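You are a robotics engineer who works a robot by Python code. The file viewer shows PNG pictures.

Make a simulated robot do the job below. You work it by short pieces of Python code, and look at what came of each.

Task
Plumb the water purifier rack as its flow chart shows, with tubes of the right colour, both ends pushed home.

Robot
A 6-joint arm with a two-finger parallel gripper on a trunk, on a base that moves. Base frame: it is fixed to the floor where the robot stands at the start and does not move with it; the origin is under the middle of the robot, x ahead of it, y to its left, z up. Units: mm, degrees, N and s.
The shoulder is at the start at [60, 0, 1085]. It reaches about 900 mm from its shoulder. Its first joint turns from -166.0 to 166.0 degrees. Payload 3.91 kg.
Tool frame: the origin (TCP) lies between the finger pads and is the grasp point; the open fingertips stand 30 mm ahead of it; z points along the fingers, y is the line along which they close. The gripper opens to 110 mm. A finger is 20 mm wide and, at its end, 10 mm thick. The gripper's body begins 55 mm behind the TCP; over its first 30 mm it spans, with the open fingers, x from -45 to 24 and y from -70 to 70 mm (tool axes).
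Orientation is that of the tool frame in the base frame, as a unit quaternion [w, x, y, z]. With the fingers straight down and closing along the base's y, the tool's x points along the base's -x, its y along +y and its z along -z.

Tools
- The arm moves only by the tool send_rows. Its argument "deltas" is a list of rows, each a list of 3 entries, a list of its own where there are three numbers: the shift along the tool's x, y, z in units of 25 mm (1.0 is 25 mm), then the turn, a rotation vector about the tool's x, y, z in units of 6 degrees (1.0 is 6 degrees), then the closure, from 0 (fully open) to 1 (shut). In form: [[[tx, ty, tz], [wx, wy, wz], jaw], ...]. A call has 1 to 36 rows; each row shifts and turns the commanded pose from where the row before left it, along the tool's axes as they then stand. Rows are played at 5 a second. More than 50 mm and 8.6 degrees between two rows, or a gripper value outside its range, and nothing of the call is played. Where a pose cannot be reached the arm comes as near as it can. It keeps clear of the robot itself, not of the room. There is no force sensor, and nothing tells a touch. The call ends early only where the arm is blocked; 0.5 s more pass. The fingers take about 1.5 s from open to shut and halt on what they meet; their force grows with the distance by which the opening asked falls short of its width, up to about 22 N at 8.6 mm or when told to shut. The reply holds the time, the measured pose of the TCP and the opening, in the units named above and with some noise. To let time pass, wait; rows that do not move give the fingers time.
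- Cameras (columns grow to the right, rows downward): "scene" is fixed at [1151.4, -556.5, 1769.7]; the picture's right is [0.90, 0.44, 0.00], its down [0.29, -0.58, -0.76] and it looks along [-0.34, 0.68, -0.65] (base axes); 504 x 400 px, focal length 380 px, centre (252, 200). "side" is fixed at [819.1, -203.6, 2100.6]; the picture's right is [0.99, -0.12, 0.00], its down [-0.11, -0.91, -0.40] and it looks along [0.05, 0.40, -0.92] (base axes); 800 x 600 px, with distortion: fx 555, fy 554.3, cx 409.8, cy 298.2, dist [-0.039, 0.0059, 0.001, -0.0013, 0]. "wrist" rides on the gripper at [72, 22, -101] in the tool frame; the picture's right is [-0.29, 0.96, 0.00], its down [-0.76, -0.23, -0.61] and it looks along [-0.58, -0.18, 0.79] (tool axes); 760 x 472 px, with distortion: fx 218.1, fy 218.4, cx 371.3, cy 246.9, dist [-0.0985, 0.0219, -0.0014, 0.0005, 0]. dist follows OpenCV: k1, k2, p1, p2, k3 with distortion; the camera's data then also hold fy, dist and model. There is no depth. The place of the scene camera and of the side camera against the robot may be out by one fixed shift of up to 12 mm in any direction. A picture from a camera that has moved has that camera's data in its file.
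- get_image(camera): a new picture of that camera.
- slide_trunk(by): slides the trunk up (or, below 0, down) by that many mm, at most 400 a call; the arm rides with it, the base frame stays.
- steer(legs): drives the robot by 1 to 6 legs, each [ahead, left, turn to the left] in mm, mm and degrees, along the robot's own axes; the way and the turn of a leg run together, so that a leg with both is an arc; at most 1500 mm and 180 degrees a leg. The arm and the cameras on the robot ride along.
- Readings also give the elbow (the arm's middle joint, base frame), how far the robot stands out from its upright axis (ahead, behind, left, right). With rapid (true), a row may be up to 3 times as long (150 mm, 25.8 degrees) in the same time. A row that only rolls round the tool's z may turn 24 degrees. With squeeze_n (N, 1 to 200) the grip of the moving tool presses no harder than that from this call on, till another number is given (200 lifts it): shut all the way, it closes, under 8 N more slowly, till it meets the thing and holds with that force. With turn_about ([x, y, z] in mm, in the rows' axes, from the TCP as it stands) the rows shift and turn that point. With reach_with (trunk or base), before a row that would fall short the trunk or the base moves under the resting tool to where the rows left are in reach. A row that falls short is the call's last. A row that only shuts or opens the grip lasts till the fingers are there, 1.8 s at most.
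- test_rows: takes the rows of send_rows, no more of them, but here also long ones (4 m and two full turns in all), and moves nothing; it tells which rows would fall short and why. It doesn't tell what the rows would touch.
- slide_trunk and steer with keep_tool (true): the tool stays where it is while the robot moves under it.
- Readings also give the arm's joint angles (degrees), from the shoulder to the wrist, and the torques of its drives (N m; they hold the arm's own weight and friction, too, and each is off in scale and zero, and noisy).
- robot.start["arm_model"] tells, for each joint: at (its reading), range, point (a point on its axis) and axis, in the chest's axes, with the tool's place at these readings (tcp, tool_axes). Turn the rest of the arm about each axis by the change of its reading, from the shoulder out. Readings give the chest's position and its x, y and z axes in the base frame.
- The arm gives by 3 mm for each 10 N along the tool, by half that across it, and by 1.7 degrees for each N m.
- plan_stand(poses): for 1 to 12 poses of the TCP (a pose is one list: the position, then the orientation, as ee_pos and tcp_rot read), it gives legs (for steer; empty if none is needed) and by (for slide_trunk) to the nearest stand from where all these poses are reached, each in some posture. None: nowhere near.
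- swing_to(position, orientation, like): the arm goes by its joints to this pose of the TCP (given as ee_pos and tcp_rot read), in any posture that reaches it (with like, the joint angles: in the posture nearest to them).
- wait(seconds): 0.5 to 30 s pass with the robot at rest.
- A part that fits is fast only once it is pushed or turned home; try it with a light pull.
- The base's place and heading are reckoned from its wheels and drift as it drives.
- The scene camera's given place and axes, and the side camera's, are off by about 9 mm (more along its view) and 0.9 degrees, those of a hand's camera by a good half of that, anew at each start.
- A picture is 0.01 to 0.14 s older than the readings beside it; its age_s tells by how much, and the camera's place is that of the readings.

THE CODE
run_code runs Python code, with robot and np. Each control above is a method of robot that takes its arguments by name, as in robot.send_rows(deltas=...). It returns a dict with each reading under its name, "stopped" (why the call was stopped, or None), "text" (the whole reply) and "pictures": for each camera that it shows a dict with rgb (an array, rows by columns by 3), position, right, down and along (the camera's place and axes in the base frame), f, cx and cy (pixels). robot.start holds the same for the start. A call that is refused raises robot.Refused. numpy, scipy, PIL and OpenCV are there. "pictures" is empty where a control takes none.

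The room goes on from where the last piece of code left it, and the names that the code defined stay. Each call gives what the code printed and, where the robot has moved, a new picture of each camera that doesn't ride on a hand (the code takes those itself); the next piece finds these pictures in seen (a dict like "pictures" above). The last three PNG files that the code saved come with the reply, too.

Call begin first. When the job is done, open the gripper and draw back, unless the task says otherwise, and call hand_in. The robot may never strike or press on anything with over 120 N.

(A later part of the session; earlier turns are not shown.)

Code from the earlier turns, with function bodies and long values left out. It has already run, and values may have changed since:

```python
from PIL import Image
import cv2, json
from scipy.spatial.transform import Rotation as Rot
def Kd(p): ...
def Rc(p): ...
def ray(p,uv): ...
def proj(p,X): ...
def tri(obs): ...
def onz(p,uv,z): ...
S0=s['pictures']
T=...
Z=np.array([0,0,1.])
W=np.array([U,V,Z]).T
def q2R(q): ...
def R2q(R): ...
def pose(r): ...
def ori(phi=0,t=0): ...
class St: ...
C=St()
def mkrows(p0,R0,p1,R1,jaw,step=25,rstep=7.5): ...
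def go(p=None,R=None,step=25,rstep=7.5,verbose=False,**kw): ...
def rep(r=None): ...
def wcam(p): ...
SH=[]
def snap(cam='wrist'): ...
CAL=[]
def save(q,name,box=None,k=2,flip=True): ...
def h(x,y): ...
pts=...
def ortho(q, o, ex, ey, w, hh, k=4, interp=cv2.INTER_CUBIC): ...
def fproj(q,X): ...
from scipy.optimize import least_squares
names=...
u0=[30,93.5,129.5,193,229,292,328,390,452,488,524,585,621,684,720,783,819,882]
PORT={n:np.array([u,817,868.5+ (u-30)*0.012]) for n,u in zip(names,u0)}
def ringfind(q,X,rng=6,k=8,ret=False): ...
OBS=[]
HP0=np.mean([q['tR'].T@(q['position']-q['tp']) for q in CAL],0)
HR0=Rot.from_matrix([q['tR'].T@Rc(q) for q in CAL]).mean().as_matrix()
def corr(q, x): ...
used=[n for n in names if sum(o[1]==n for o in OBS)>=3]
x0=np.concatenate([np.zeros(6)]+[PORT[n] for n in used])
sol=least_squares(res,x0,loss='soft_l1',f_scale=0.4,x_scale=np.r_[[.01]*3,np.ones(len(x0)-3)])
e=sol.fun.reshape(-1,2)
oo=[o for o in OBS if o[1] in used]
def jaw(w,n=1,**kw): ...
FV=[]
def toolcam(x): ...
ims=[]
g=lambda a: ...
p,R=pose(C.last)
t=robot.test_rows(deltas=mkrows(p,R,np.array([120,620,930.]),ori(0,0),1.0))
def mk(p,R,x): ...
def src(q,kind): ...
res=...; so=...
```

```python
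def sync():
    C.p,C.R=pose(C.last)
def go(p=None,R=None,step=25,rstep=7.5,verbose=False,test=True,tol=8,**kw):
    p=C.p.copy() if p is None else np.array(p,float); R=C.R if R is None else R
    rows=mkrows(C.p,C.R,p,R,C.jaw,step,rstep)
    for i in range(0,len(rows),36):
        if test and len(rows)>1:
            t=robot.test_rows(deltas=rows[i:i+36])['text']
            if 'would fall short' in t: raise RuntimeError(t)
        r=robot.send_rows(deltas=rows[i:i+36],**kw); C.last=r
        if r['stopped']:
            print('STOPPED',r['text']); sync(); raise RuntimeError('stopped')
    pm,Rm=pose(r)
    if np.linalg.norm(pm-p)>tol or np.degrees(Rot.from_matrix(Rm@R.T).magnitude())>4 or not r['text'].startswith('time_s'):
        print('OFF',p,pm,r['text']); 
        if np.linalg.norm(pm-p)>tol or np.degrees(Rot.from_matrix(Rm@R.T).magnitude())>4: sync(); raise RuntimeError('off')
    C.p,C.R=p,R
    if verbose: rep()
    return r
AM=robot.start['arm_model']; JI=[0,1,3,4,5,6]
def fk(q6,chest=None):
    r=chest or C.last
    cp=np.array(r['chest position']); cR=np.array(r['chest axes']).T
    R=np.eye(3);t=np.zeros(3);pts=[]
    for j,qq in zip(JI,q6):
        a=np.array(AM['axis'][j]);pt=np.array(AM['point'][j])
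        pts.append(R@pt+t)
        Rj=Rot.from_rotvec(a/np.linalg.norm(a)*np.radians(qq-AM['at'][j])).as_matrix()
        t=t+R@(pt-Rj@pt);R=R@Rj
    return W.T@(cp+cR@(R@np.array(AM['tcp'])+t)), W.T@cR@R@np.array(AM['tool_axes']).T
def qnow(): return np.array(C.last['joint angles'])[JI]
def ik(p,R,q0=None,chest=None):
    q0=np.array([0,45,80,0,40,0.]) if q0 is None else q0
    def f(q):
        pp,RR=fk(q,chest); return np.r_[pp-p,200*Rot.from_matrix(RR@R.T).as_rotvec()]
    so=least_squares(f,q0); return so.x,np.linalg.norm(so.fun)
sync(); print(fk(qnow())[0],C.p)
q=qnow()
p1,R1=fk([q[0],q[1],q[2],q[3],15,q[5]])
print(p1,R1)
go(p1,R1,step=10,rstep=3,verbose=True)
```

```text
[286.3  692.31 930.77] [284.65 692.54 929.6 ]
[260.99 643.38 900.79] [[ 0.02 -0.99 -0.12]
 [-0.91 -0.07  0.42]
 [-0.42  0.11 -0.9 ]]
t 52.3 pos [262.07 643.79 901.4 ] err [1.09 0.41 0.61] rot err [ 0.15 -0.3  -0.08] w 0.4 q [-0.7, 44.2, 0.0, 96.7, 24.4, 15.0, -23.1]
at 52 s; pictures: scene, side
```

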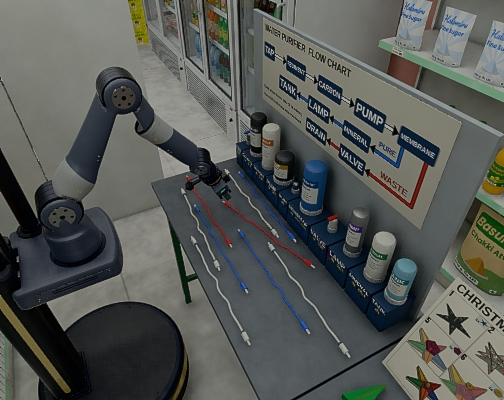

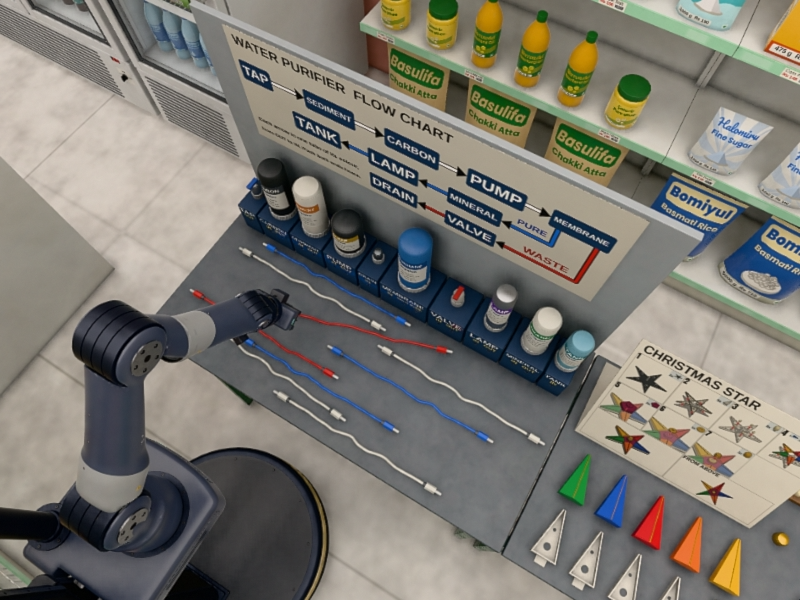

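```python
go([200,600,940],ori(0,0),verbose=True)
FO=[(109.9,-1,1,(291.1,236.4)),(109.9,-1,-1,(303.4,255.9)),(109.9,1,1,(442.1,194.9)),(70,-1,1,(315.9,229.6)),(70,-1,-1,(327.4,249.6)),(70,1,1,(412.9,202.1)),(35,-1,1,(337.6,223.4)),(35,-1,-1,(346.1,242.1)),(35,1,1,(388.6,209.1)),(14.4,-1,1,(351.6,219.6)),(14.4,1,1,(373.4,212.9))]
for x in (np.zeros(6),so.x[:6]):
    tc=toolcam(x)
    print(np.array([fproj(tc,[10*sx,sy*w/2,30])[0]-uv for w,sy,sx,uv in FO]).T)
PS=[src(q,'avg') for q in CAL]; N=len(CAL)
def res2(x,fw=1):
    hx=x[:6]; d=x[6:6+6*N].reshape(N,6); f=x[6+6*N:9+6*N]; Pn=x[9+6*N:].reshape(-1,3)
    cs=[mk(ps[0]+dd[:3],Rot.from_rotvec(dd[3:]).as_matrix()@ps[1],hx) for ps,dd in zip(PS,d)]
    tc=toolcam(hx)
    return np.concatenate([(fproj(cs[i],Pn[used.index(n)])[0]-uv)/0.15 for i,n,uv in OBS if n in used]+[d[:,:3].ravel()/0.45,d[:,3:].ravel()/0.001]+[fw*(fproj(tc,[f[0]*sx,sy*(w/2+f[2]),f[1]])[0]-uv)/0.5 for w,sy,sx,uv in FO]+[(f-[10,30,0])/[.7,.7,.5]])
for fw in (0,1):
    x0=np.r_[so.x[:6],np.zeros(6*N),10,30,0,so.x[6:]]
    s2=least_squares(res2,x0,loss='soft_l1',x_scale='jac',args=(fw,))
    cov=np.linalg.pinv(s2.jac.T@s2.jac)
    print(fw,'rot',np.degrees(s2.x[:3]),'shift',s2.x[3:6],'sd',np.degrees(np.sqrt(np.diag(cov))[:3]),np.sqrt(np.diag(cov))[3:6],'f',s2.x[6+6*N:9+6*N],'rms',np.sqrt(np.mean(s2.fun**2)))
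for n,p in zip(used,s2.x[9+6*N:].reshape(-1,3)): print(n,p)
```

```text
t 53.7 pos [201.27 600.99 942.  ] err [1.27 0.99 2.  ] rot err [-0.05 -0.1  -0.08] w 0.4 q [-10.9, 42.6, 0.0, 84.4, -0.1, 52.9, 12.1]
[[  0.98   1.56   7.37   1.44   1.47   5.24   3.26   4.91   2.8    3.68   2.69]
 [-10.61  -8.72 -12.59 -11.08  -8.6  -11.48 -11.56  -6.78 -11.26 -11.8  -10.86]]
[[ 0.96  1.02 -3.31 -0.19 -0.49 -3.29  0.07  1.57 -3.87 -0.5  -2.92]
 [-2.9  -2.62 -3.19 -3.05 -2.3  -2.33 -3.23 -0.3  -2.36 -3.3  -2.13]]
0 rot [0.61 0.03 0.59] shift [ 6.8   5.44 -5.21] sd [0.08 0.07 0.07] [0.58 0.58 0.82] f [10. 30.  0.] rms 0.49690324025810756
1 rot [0.62 0.04 0.6 ] shift [ 7.34  4.78 -4.49] sd [0.08 0.07 0.07] [0.4  0.26 0.64] f [ 9.48 29.6   1.02] rms 0.6056167460738509
TAP [ 26.45 806.87 869.6 ]
CARB_I [ 89.31 807.31 869.59]
CARB_O [125.29 807.54 869.61]
SED_I [188.19 807.99 869.48]
SED_O [224.07 808.21 869.51]
PUMP_I [287.08 808.57 869.52]
PUMP_O [323.07 808.63 869.63]
DRAIN [386.03 809.1  869.52]
MEM_I [448.85 809.44 869.45]
MEM_W [484.65 809.42 869.65]
MEM_P [520.48 809.64 869.6 ]
VAL_I [583.41 810.27 869.42]
LAMP_I [681.06 810.   869.77]
at 54 s; pictures: scene, side
```

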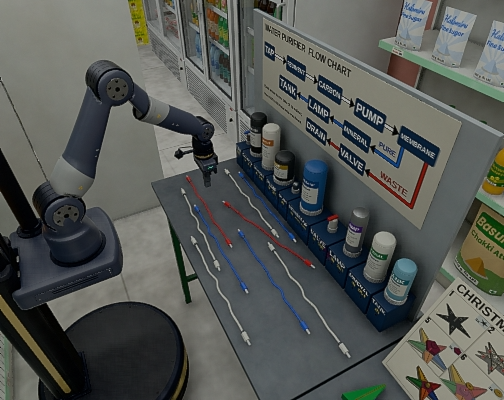

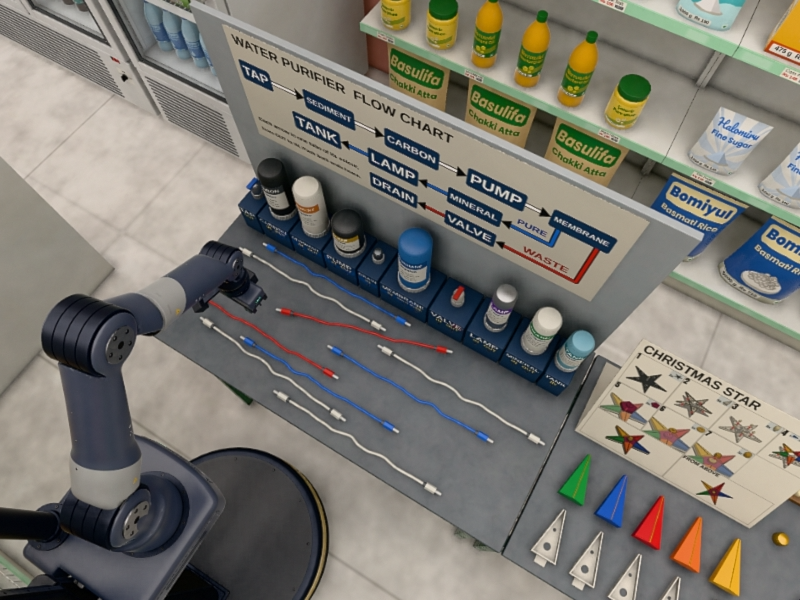

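```python
HX=s2.x[:6].copy()
dd=s2.x[6:6+6*N].reshape(N,6)
CC=[]
for q,ps,d in zip(CAL,PS,dd):
    o=mk(ps[0]+d[:3],Rot.from_rotvec(d[3:]).as_matrix()@ps[1],HX); o['rgb']=q['rgb']; CC.append(o)
offs=np.array([0,63,99,162,198,261,297,360,423,459,495,558,594,657,693,756,792,855.])
RK=St(); RK.o=np.array([26.2,806.95,869.55]); RK.a=np.radians(0.33)
def mkports():
    RK.u=np.array([np.cos(RK.a),np.sin(RK.a),0]); RK.n=np.array([-np.sin(RK.a),np.cos(RK.a),0])
    for n,o in zip(names,offs): PORT[n]=RK.o+o*RK.u
mkports()
TC=toolcam(HX)
def snap(cam='wrist'):
    r=robot.get_image(camera=cam); q=wcam(r['pictures'][cam]); q['tp'],q['tR']=pose(C.last); q['w']=C.last['gripper_width']; q['cp'],q['cR']=C.p.copy(),C.R.copy(); q['cam']=cam
    if cam=='wrist':
        q['P'],q['R']=src(q,'avg'); o=mk(q['P'],q['R'],HX)
        for k in ('position','right','down','along'): q[k]=o[k]
    SH.append(q); q['id']=len(SH)-1; return q
for k,v in pts.items():
    X,e=tri(list(zip(CC[:3],v))); print(k,X,np.array(e))
print(tri([(CC[0],h(883,195)),(CC[2],h(1197,57)),(CC[3],h(848,352)),(CC[4],h(890,175))]))
print(tri([(CC[0],h(538,291)),(CC[2],h(780,170)),(CC[3],h(549,288)),(CC[4],h(645,388)),(CC[5],h(639,451))]))
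ims=[ortho(CC[i],[0,830,930],[1,0,0],[0,0,-1],1,1,1) for i in (8,)]
def front(q,u0,u1,z0=810,z1=930,k=4,dv=0):
    return ortho(q,RK.o+RK.u*(u0-RK.o[0])+Z*(z1-RK.o[2])+RK.n*dv,RK.u,-Z,u1-u0,z1-z0,k)
Image.fromarray(np.vstack([front(CC[i],50,400) for i in (8,9,16)])).save('a.png')
def top(q,u0,u1,v0,v1,z=827,k=2):
    return ortho(q,[u0,v1,z],[1,0,0],[0,-1,0],u1-u0,v1-v0,k)
Image.fromarray(np.vstack([top(CC[i],300,450,540,690,827,5) for i in (2,5)]).transpose(0,1,2)).save('b.png')
```

```text
TAP [ 26.93 806.37 869.75] [0.53 0.6  0.07]
CARB out [125.75 807.11 869.83] [0.13 0.06 0.08]
PUMP in [286.86 808.8  869.28] [0.2  0.11 0.09]
red tip [213.38 650.07 827.07] [0.54 0.2  0.69]
blue tip [377.69 638.82 826.65] [0.32 0.69 0.44]
w tip [481.43 703.18 827.46] [0.27 0.5  0.69]
(array([214.35, 648.55, 828.59]), [np.float64(0.8748057043752834), np.float64(0.6114981572070591), np.float64(0.47692878766746327), np.float64(0.5503419922171052)])
(array([377.58, 636.82, 828.94]), [np.float64(1.0121596290034764), np.float64(0.283951948759994), np.float64(0.8609877369812456), np.float64(1.1322952544483147), np.float64(1.6471656533349415)])
at 54 s; pictures: a.png, b.png
```

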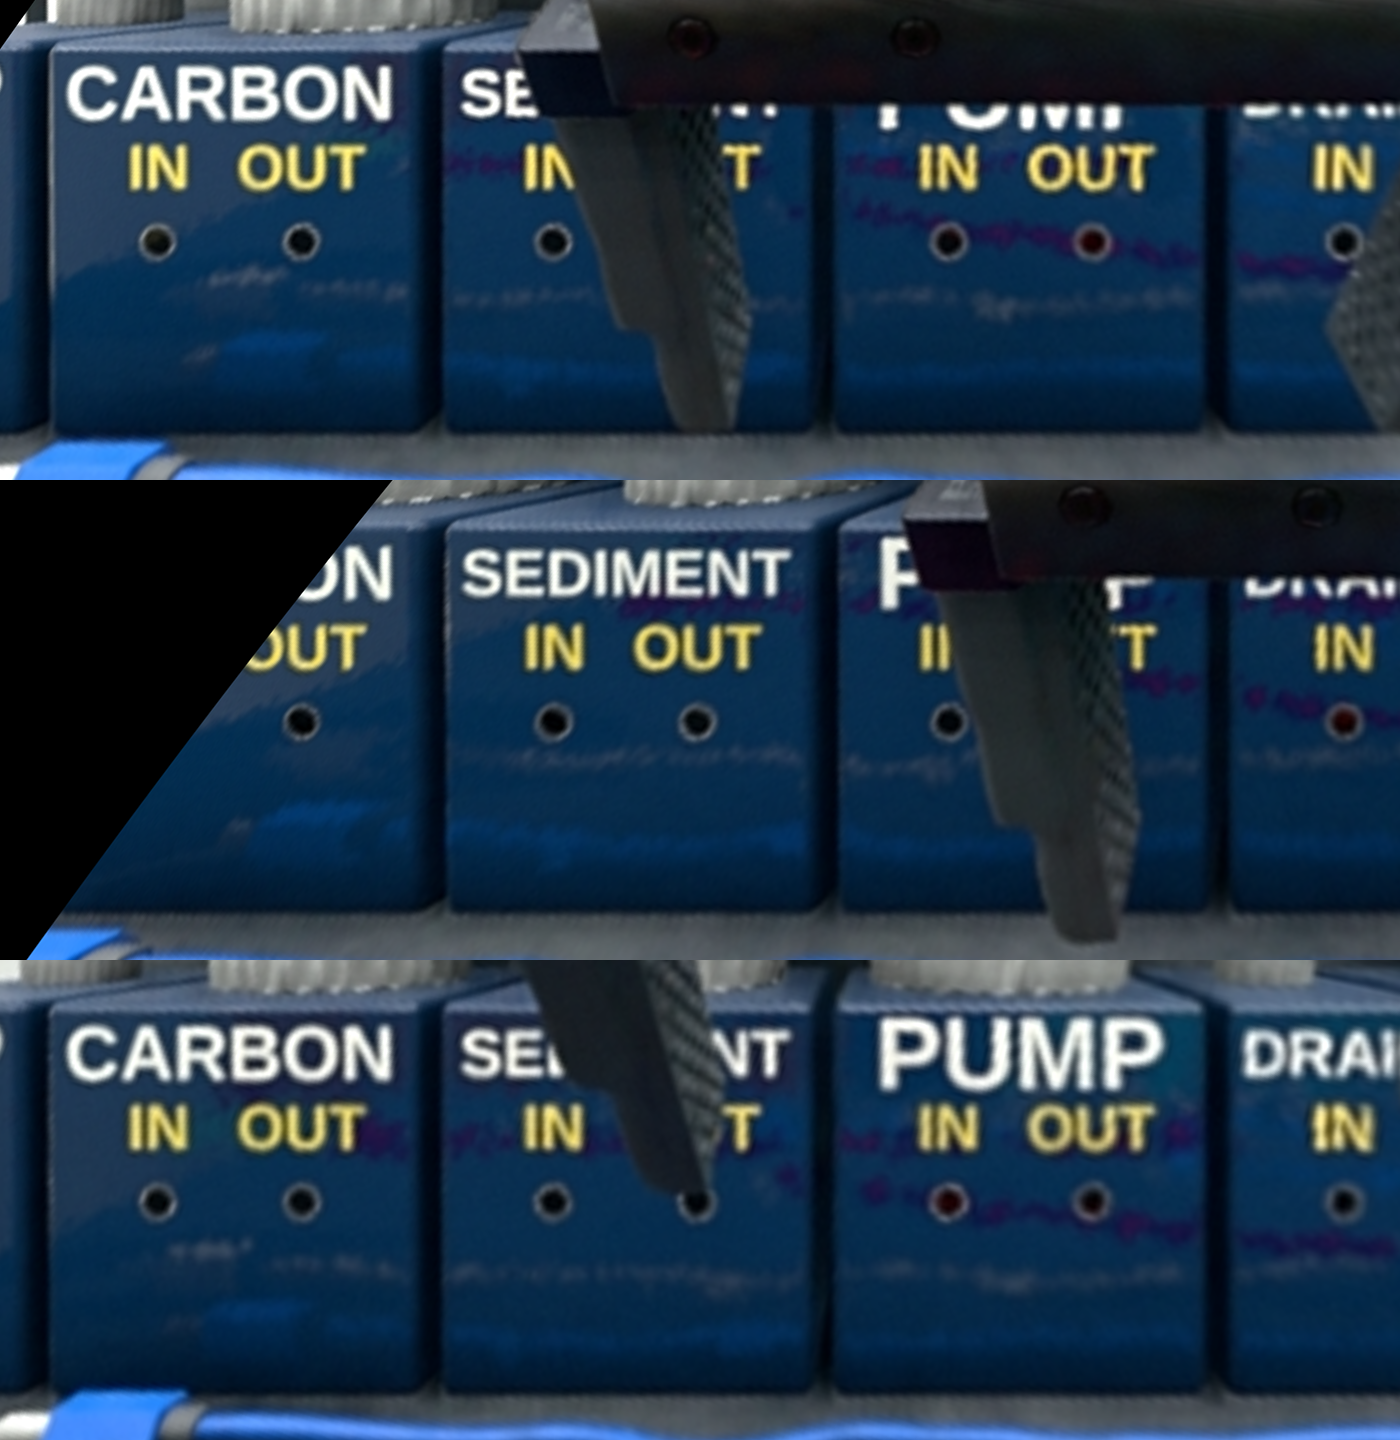

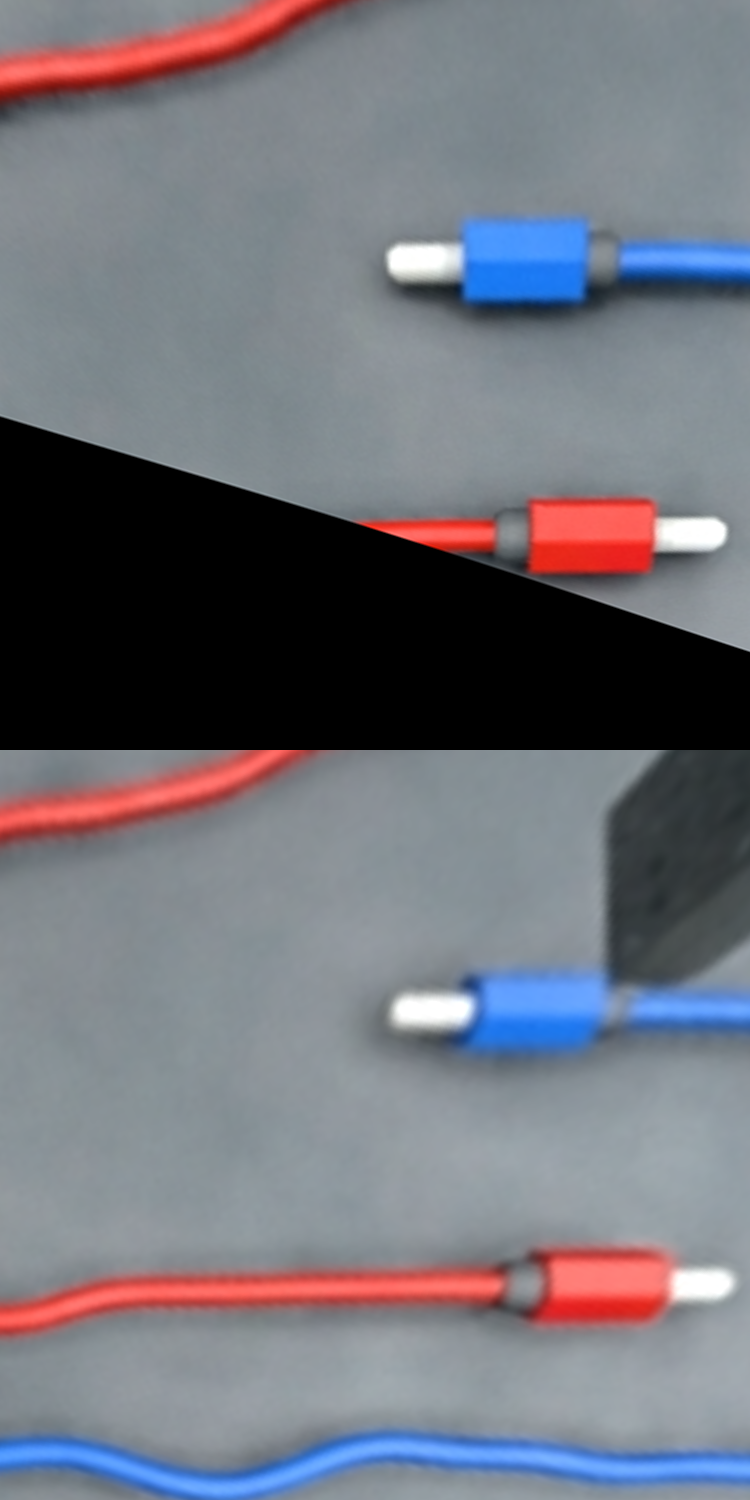

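```python
ZT=819.5; ZA=826.3
tips={('w3',0):(584,130),('w2',0):(1233,47),('r2',0):(1398,107),('b2',0):(944,180),('w2',1):(327,327),('b2',1):(254,442),('r2',1):(502,404),('b3',0):(639,451),('b3',1):(203,583),('w1',0):(1184,443),('b1',0):(1105,507),('w1',1):(588,587),('b1',1):(570,626)}
X3=[];X2=[]
for (k,e),uv in tips.items():
    X=onz(CC[5],h(*uv),ZA); a=T[k][e]; X3.append(X);X2.append((140+a[0]/3-.33,200+a[1]/3-.33)); print(k,e,X)
SD0=wcam(S0['side'])
def cadj(q,x):
    o=dict(q);o['position']=q['position']+x[3:];o['right'],o['down'],o['along']=(Rc(q)@Rot.from_rotvec(x[:3]).as_matrix()).T;return o
s3=least_squares(lambda x:np.r_[(fproj(cadj(SD0,x),np.array(X3))-X2).ravel()/0.7,x[:3]/0.02,x[3:]/15],np.zeros(6),x_scale=[.01]*3+[10]*3)
SX=s3.x; print(np.degrees(SX[:3]),SX[3:],s3.fun[:-6].std())
from PIL import ImageDraw
def grid(im,u0,u1,v0,v1,k,st=50):
    im=Image.fromarray(im);d=ImageDraw.Draw(im)
    for u in range(int(np.ceil(u0/st)*st),int(u1),st):
        d.text(((u-u0)*k+2,2),str(u),fill=(255,255,0))
        for v in range(int(np.ceil(v0/st)*st),int(v1),st):
            x,y=(u-u0)*k,(v1-v)*k; d.line([x-3,y,x+3,y],fill=(255,255,0));d.line([x,y-3,x,y+3],fill=(255,255,0))
    for v in range(int(np.ceil(v0/st)*st),int(v1),st): d.text((2,(v1-v)*k-5),str(v),fill=(255,255,0))
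    return im
def overview(name='o.png',q=None):
    q=cadj(q or snap('side'),SX)
    grid(top(q,-50,1000,390,880,ZA,1.5),-50,1000,390,880,1.5).save(name)
overview(q=SD0)
```

```text
w3 0 [333.74 480.66 826.3 ]
w2 0 [ 64.93 534.62 826.3 ]
r2 0 [ -6.54 579.56 826.3 ]
b2 0 [182.79 547.07 826.3 ]
w2 1 [517.61 508.21 826.3 ]
b2 1 [635.33 548.93 826.3 ]
r2 1 [446.18 583.24 826.3 ]
b3 0 [379.7  639.83 826.3 ]
b3 1 [833.22 641.32 826.3 ]
w1 0 [ 23.55 743.1  826.3 ]
b1 0 [ 70.13 786.96 826.3 ]
w1 1 [477.81 745.85 826.3 ]
b1 1 [521.73 788.55 826.3 ]
[ 1.06  0.39 -0.68] [1.94 2.5  2.9 ] 0.5902796178377128
at 54 s; pictures: o.png
```

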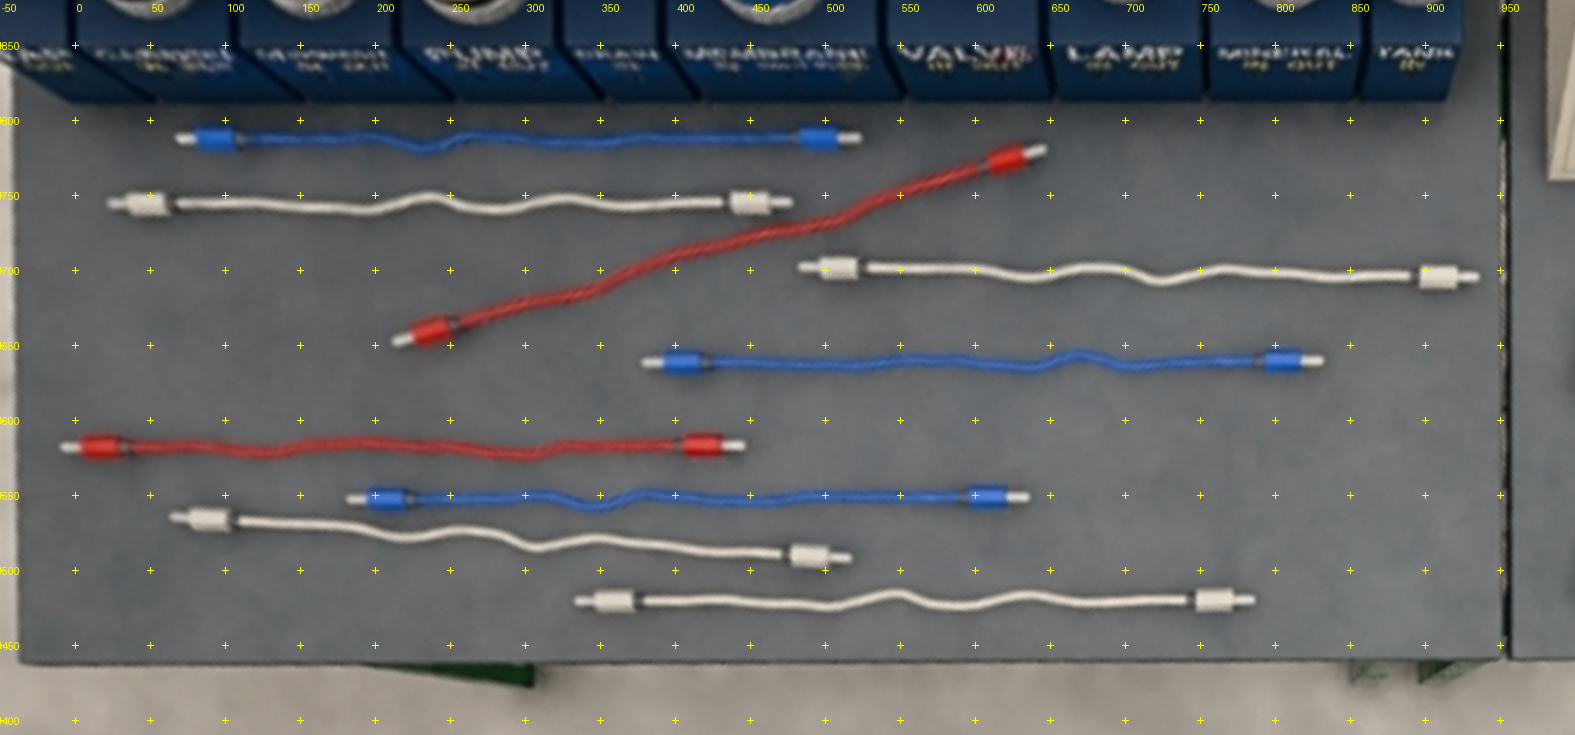

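```python
def onplane(q,uv,n,c):
    o,v=ray(q,uv); n=np.array(n,float); return o+v*(c-o@n)/(v@n)
for uv in [(445,650),(1015,533),(407,743),(1095,650),(1060,517),(1090,550),(1113,650)]:
    print(uv,onplane(TC,h(*uv),[1,0,0],24))
jaw(26)
go([330,560,960],ori(0,0)); 
qa=snap(); qs=cadj(snap('side'),SX)
go([330,560,960],ori(90,20)); qb=snap('scene'); qs2=cadj(snap('side'),SX)
im=ortho(dict(TC,rgb=qa['rgb']),[24,-110,-130],[0,1,0],[0,0,1],220,170,5)
Image.fromarray(g(im)).save('a.png')
o1=grid(g(top(qs,200,460,420,680,1040,3)),200,460,420,680,3);o2=grid(g(top(qs2,260,520,420,680,1040,3)),260,520,420,680,3)
Image.fromarray(np.hstack([np.array(o1),np.array(o2)])).save('b.png')
Image.fromarray(g(qb['rgb'])).crop((150,130,280,260)).resize((910,910),Image.BICUBIC).save('c.png')
```

```text
(445, 650) [ 24.   -53.55 -56.24]
(1015, 533) [ 24.    54.88 -56.7 ]
(407, 743) [ 24.   -49.83 -75.45]
(1095, 650) [ 24.    54.59 -77.67]
(1060, 517) [ 24.    62.46 -55.67]
(1090, 550) [ 24.    62.62 -63.14]
(1113, 650) [ 24.    56.42 -78.14]
at 59 s; pictures: scene, side, a.png, b.png, c.png
```

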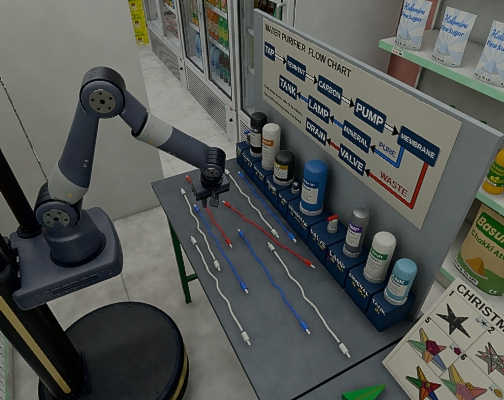

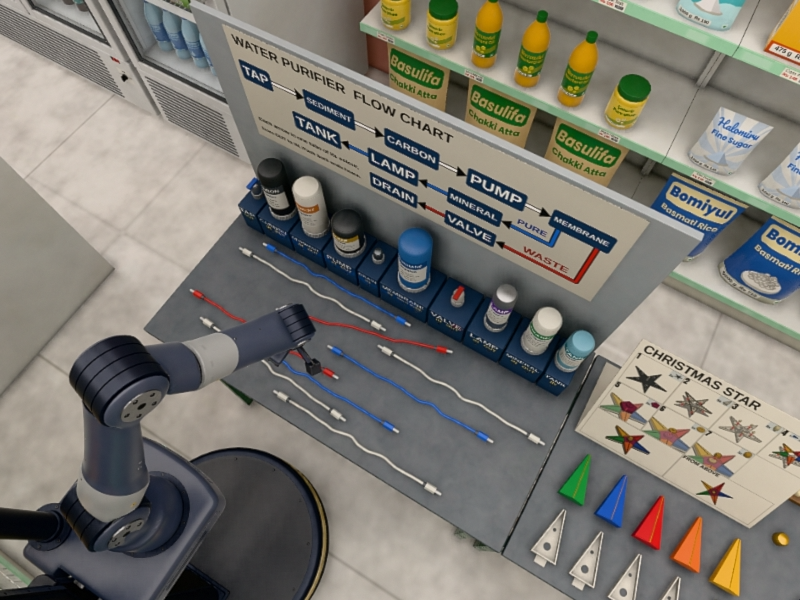

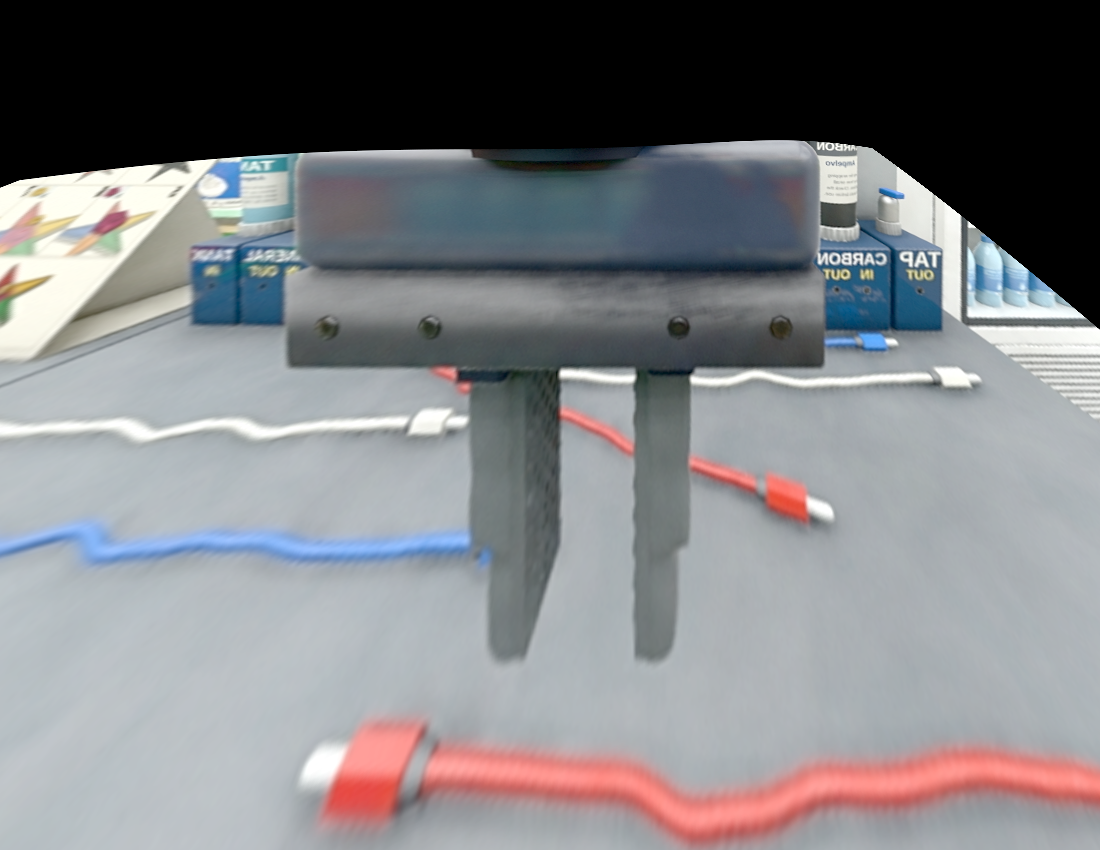

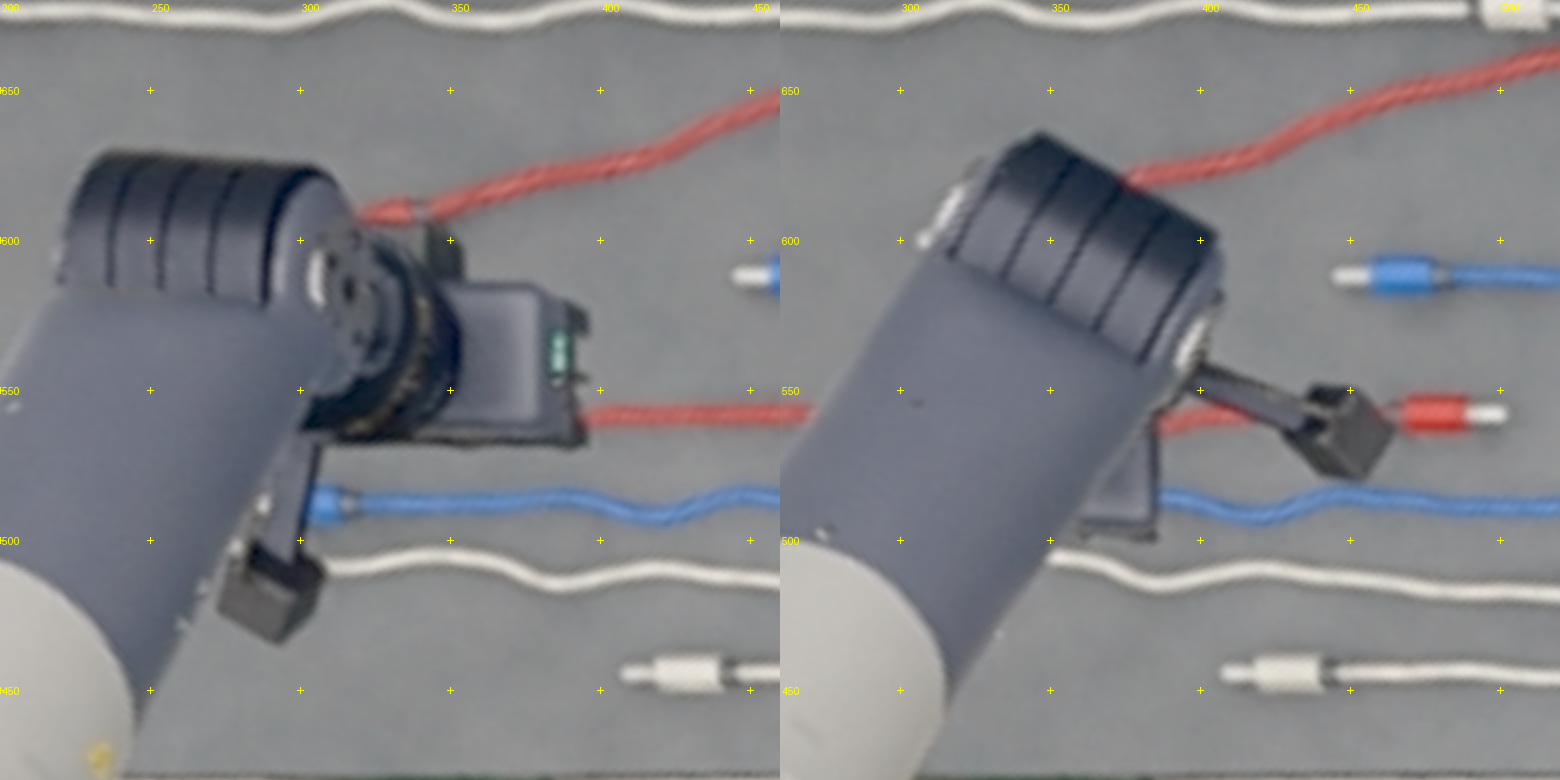

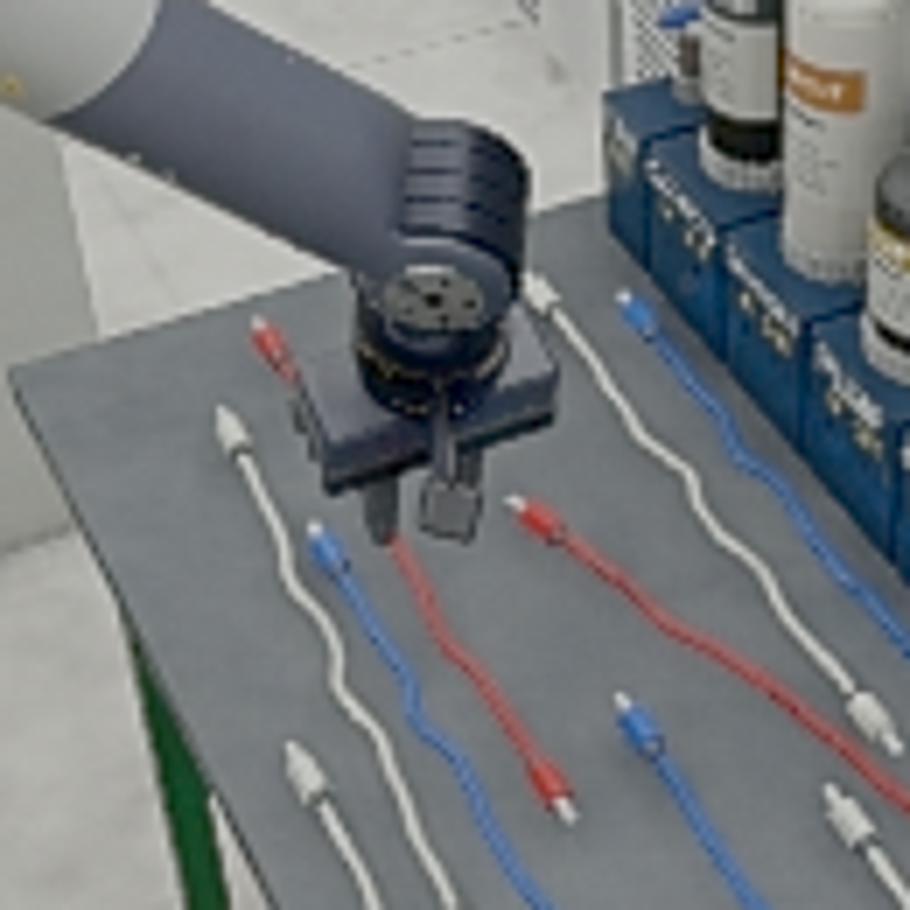

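```python
def tcpF(F,R): return np.array(F,float)-30*R[:,2]
def goF(F,R=None,**kw):
    R=C.R if R is None else R
    return go(tcpF(F,R),R,**kw)
def Fnow(): return C.p+30*C.R[:,2]
R=ori(90,20)
goF([110,670,880],R); goF([110,670,830],R)
tq0=None
for zz in np.arange(827,819.9,-0.7):
    goF([110,670,zz]); q=snap()
    tq=np.array(C.last['joint torques']); 
    if tq0 is None: tq0=tq
    print(round(zz-3.42,2),'meas A z',round((q['P']+q['R']@[10,0,30])[2],2),round((q['tp']+q['tR']@[10,0,30])[2],2),tq)
    if tq[1]-tq0[1]>3.0: break
goF([110,670,880])
```

```text
823.58 meas A z 824.38 824.09 [  2.07 -20.05   0.12  -8.16   0.42   0.05  -0.03]
822.88 meas A z 823.45 823.69 [  2.32 -19.82   0.16  -8.17   0.46   0.05  -0.03]
822.18 meas A z 823.46 823.69 [  1.78 -20.39   0.09  -7.56   0.5    0.02  -0.04]
821.48 meas A z 822.83 822.99 [  1.98 -19.85   0.23  -7.63   0.5    0.06  -0.04]
820.78 meas A z 821.41 821.39 [  2.33 -19.97   0.15  -8.15   0.43   0.16  -0.05]
820.08 meas A z 820.42 819.89 [  2.   -19.85   0.15  -7.55   0.52   0.04  -0.04]
819.38 meas A z 820.41 819.89 [  2.22 -20.01   0.12  -7.72   0.38   0.16  -0.01]
818.68 meas A z 819.93 819.39 [  2.73 -19.35   0.17  -7.7    0.23  -0.05  -0.04]
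817.98 meas A z 819.64 819.39 [  1.94 -18.96   0.12  -6.56   0.27   0.09  -0.03]
817.28 meas A z 819.66 819.39 [  1.03 -17.07   0.18  -7.28   0.47  -0.08   0.01]
816.58 meas A z 819.66 819.38 [  1.43 -17.98   0.05  -6.74   0.34  -0.03   0.02]
at 68 s; pictures: scene, side
```

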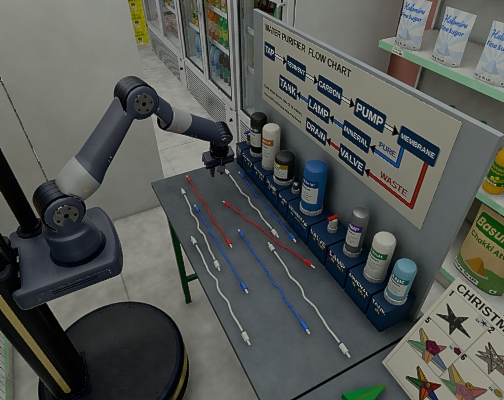

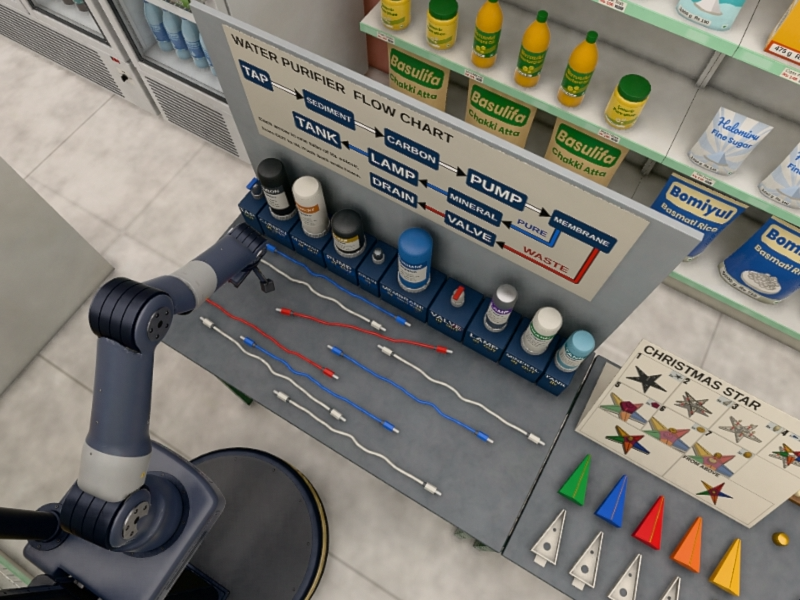

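```python
G=St(); G.L=24.;G.r=7.5;G.sl=15.;G.sr=3.2;G.cl=6.;G.cr=5.
def cframe(yaw,pitch=0,roll=0):
    a=np.radians(yaw);b=np.radians(pitch)
    d=np.array([-np.sin(a)*np.cos(b),np.cos(a)*np.cos(b),np.sin(b)]); l=np.array([-np.cos(a),-np.sin(a),0]); up=np.cross(d,l)
    c,s_=np.cos(np.radians(roll)),np.sin(np.radians(roll))
    return np.array([d,c*l+s_*up,-s_*l+c*up]).T
TH=np.linspace(0,2*np.pi,16,endpoint=False)
def ringp(x,r,th=TH): return np.stack([np.full(len(th),x),r*np.cos(th),r*np.sin(th)],1)
def parts(q,c,Rm,tube=8):
    # list of (label, image polygon), far to near
    L=G.L/2; cam=Rm.T@(q['position']-c); f=lambda P:fproj(q,P@Rm.T+c)
    stem=(1,f(np.vstack([ringp(L,G.sr),ringp(L+G.sl-2.2,G.sr),ringp(L+G.sl-.8,G.sr*.8),ringp(L+G.sl,G.sr*.45)])))
    col=(2,f(np.vstack([ringp(-L,G.cr),ringp(-L-G.cl,G.cr*.9)])))
    tb=(3,f(np.vstack([ringp(-L-G.cl,3.2),ringp(-L-G.cl-tube,3.2)])))
    th=np.arange(7)*np.pi/3; a=ringp(L,G.r,th);b=ringp(-L,G.r,th); hx=[]
    for i in range(6):
        m=(a[i]+a[i+1])/2*[0,1,1]
        if (cam-m)@m>0: hx.append((4+i,f(np.array([a[i],a[i+1],b[i+1],b[i]]))))
    if cam[0]>L: return [tb,col]+hx+[(10,f(a[:6])),stem]
    if cam[0]<-L: return [stem]+hx+[(10,f(b[:6])),col,tb]
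    return [stem,tb,col]+hx
def fingerpolys(w,grow=0):
    out=[]
    for sy in (-1,1):
        for z0,z1,th in ((0,30,10),(-55,3,14)):
            P=np.array([[x,sy*(w/2+y),z] for x in (-10-grow,10+grow) for y in (-grow,th+grow) for z in (z0,z1+grow)])
            out.append(fproj(TC,P))
    P=np.array([[x,y,z] for x in (-24,24+grow) for y in (-56,56) for z in (-55+grow,-95)]); out.append(fproj(TC,P))
    return out
SS=6
def fill(img,poly,o,val):
    pp=np.round(((poly-o+0.5)*SS-0.5)*16).astype(np.int32)
    cv2.fillConvexPoly(img,cv2.convexHull(pp),val,shift=4)
def cfit(q,fn,x0,steps,prior=None,occl=True,grow=1.0,margin=5,show=None,iters=2):
    x=np.array(x0,float); steps=np.array(steps,float)
    for it in range(iters):
        P=parts(q,*fn(x)); allp=np.vstack([p for l,p in P])
        o=np.maximum(np.floor(allp.min(0)-margin-2),0).astype(int); e=np.minimum(np.ceil(allp.max(0)+margin+2),[760,472]).astype(int); w_,h_=e-o
        I=q['rgb'][o[1]:e[1],o[0]:e[0]].astype(np.float32)
        big=np.zeros((h_*SS,w_*SS),np.uint8)
        for l,p in parts(q,*fn(x),tube=1): fill(big,p,o,1)
        m=cv2.dilate((cv2.resize(big.astype(np.float32),(w_,h_),interpolation=cv2.INTER_AREA)>0.1).astype(np.uint8),cv2.getStructuringElement(cv2.MORPH_ELLIPSE,(2*margin+1,)*2))>0
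        if occl:
            big[:]=0
            for p in fingerpolys(q['w'],grow): fill(big,p,o,1)
            m&=cv2.resize(big.astype(np.float32),(w_,h_),interpolation=cv2.INTER_AREA)<0.02
        yy,xx=np.mgrid[:h_,:w_]/30.
        def model(x):
            big=np.zeros((h_*SS,w_*SS),np.uint8)
            for l,p in parts(q,*fn(x),tube=14): fill(big,p,o,l)
            B=[cv2.GaussianBlur(cv2.resize((big==l).astype(np.float32),(w_,h_),interpolation=cv2.INTER_AREA),(0,0),0.6) for l in range(11)]
            B+=[B[0]*xx,B[0]*yy,B[0]*cv2.GaussianBlur(1-B[0],(0,0),3)]
            A=np.stack([b[m] for b in B],1).astype(float)
            co=np.linalg.solve(A.T@A+1e-3*np.eye(A.shape[1]),A.T@I[m])
            return A@co,B,co
        def f(y):
            xx_=x+y*steps; r=((model(xx_)[0]-I[m])/25).ravel()
            return r if prior is None else np.r_[r,prior(xx_)]
        def J(y):
            return np.stack([(f(y+0.5*ei)-f(y-0.5*ei)) for ei in np.eye(len(y))],1)
        so=least_squares(f,np.zeros(len(x)),jac=J,max_nfev=20,xtol=1e-3,ftol=1e-4)
        x=x+so.x*steps
    rms=np.sqrt(np.mean((model(x)[0]-I[m])**2))
    return x,rms
def overlay(q,c,Rm,half=40,k=8,pts=(),gam=0.8,flip=True,ctr=None):
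    cc=np.round(fproj(q,c if ctr is None else ctr)[0]).astype(int); o=cc-half
    im=np.array(Image.fromarray(q['rgb']).crop((*o,*(cc+half))).resize((2*half*k,)*2,Image.BICUBIC))
    im=(255*(im/255.)**gam).astype(np.uint8)
    tf=lambda p:np.round(((p-o+.5)*k-.5)).astype(np.int32)
    if Rm is not None:
        for l,p in parts(q,c,Rm): cv2.polylines(im,[cv2.convexHull(tf(p))],True,(0,255,0),1)
    for X in pts: cv2.drawMarker(im,tuple(map(int,tf(fproj(q,X)[0]))),(255,0,255),cv2.MARKER_CROSS,12,1)
    return np.ascontiguousarray(im[::-1,::-1]) if flip else im
def ontable(x): return np.array([x[0],x[1],ZA]),cframe(x[2])
# dimensions from the close earlier views
def fn(x):
    G.L,G.r,G.sl,G.sr=x[3:7]; return np.array([x[0],x[1],ZT+G.r*0.866]),cframe(x[2])
ims=[]
for i,x0 in ((2,[418.5,583,-90]),(2,[405,638,90]),(8,[405,638,90]),(4,[240,658,107]),(9,[508,703,90])):
    x,rms=cfit(CC[i],fn,x0+[24,7.5,15,3.2],[.4,.4,1.5,.4,.3,.4,.3],occl=False); print(x,rms)
    ims.append(overlay(CC[i],*fn(x),half=60,k=3))
Image.fromarray(np.hstack(ims)).save('a.png')
jaw(40); goF([50,741,850],ori(90,20),verbose=True); q=snap(); save(q,'b.png')
```

```text
[417.75 583.47 -89.47  24.4    7.35  15.34   2.98] 13.721561365981298
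[404.57 638.83  90.89  24.3    7.49  15.11   2.86] 15.077774143182506
[404.94 638.06  90.56  24.26   7.28  14.06   3.11] 17.63713369288947
[239.36 658.16 106.67  24.36   7.72  14.76   2.87] 12.265301075391413
[507.32 701.27  89.33  24.48   7.58  13.28   2.9 ] 15.139445683739362
t 70.0 pos [ 62.98 741.27 878.4 ] err [2.72 0.27 0.21] rot err [-0.22 -0.37 -0.19] w 39.8 q [-14.4, 70.2, 0.0, 43.7, 21.5, 62.4, -83.8]
at 70 s; pictures: scene, side, a.png, b.png
```

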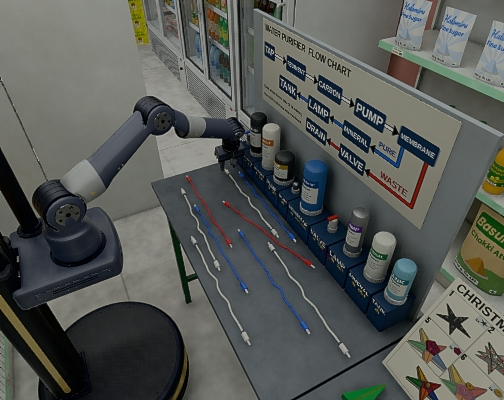

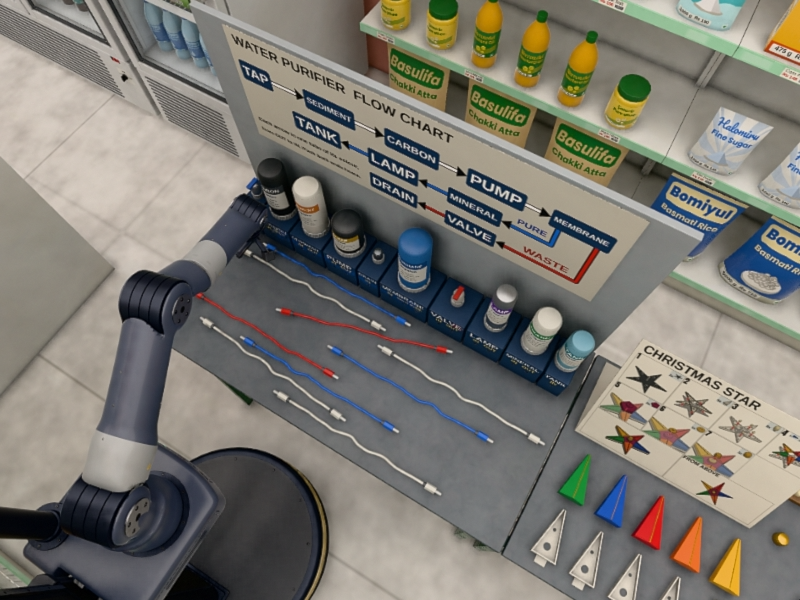

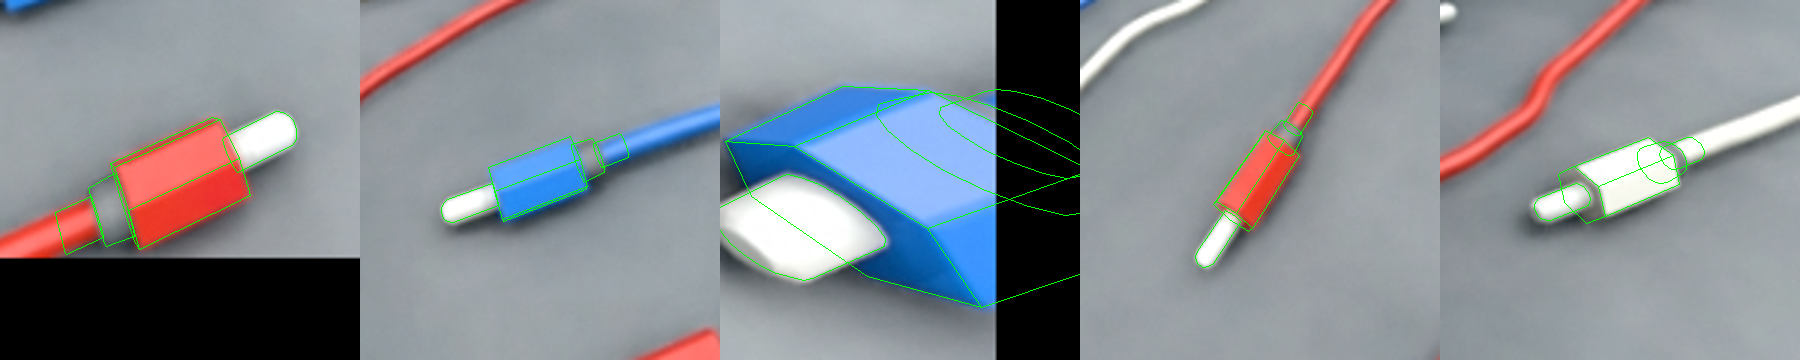

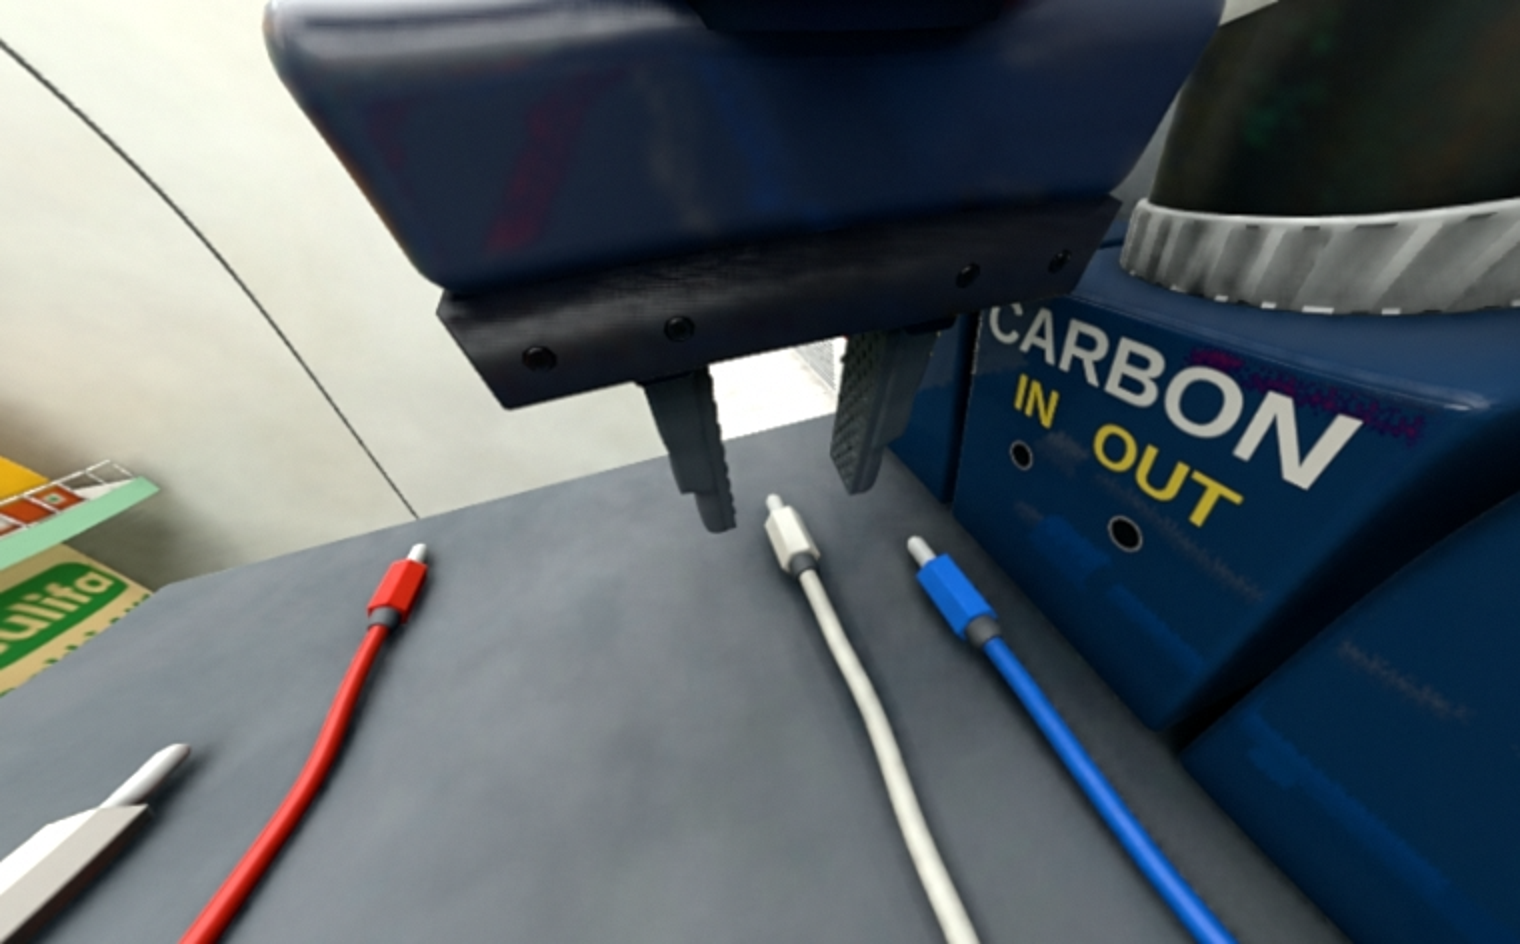

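```python
G.L=24.;G.r=7.5;G.sl=14.7;G.sr=3.0;G.cr=4.8;ZA=ZT+6.5
TILT=20
def Fm(q): return q['P']+30*q['R'][:,2]
def resync(q,k=0.6):
    # fold the measured free-air offset into my record of the commanded pose
    C.p=C.p+k*(q['P']-C.p); C.R=Rot.from_rotvec(k*Rot.from_matrix(q['R']@C.R.T).as_rotvec()).as_matrix()@C.R
def find(q,x0,search=True):
    x0=np.array(x0,float)
    x,rms=cfit(q,ontable,x0,[.6,.6,2.5],margin=7,iters=2)
    x,rms=cfit(q,ontable,x,[.4,.4,1.5],margin=5,iters=1)
    return x,rms
q=SH[-1]; x,rms=find(q,[50.5,743,90]); print(x,rms); i1=overlay(q,*ontable(x))
resync(q)
FZ=ZT+1.0+10*np.sin(np.radians(TILT))
goF([x[0],x[1],835],ori(x[2],TILT)); q=snap(); resync(q)
goF([x[0],x[1],FZ],ori(x[2],TILT),step=5); q=snap(); x2,rms=find(q,x); print(x2,rms,Fm(q),FZ)
Image.fromarray(np.hstack([i1,overlay(q,*ontable(x2))])).save('a.png')
```

```text
[ 53.78 741.23  90.41] 13.76874497066664
[ 53.84 741.33  90.69] 14.616912286368457 [ 52.88 741.73 824.13] 823.9202014332567
at 72 s; pictures: scene, side, a.png
```

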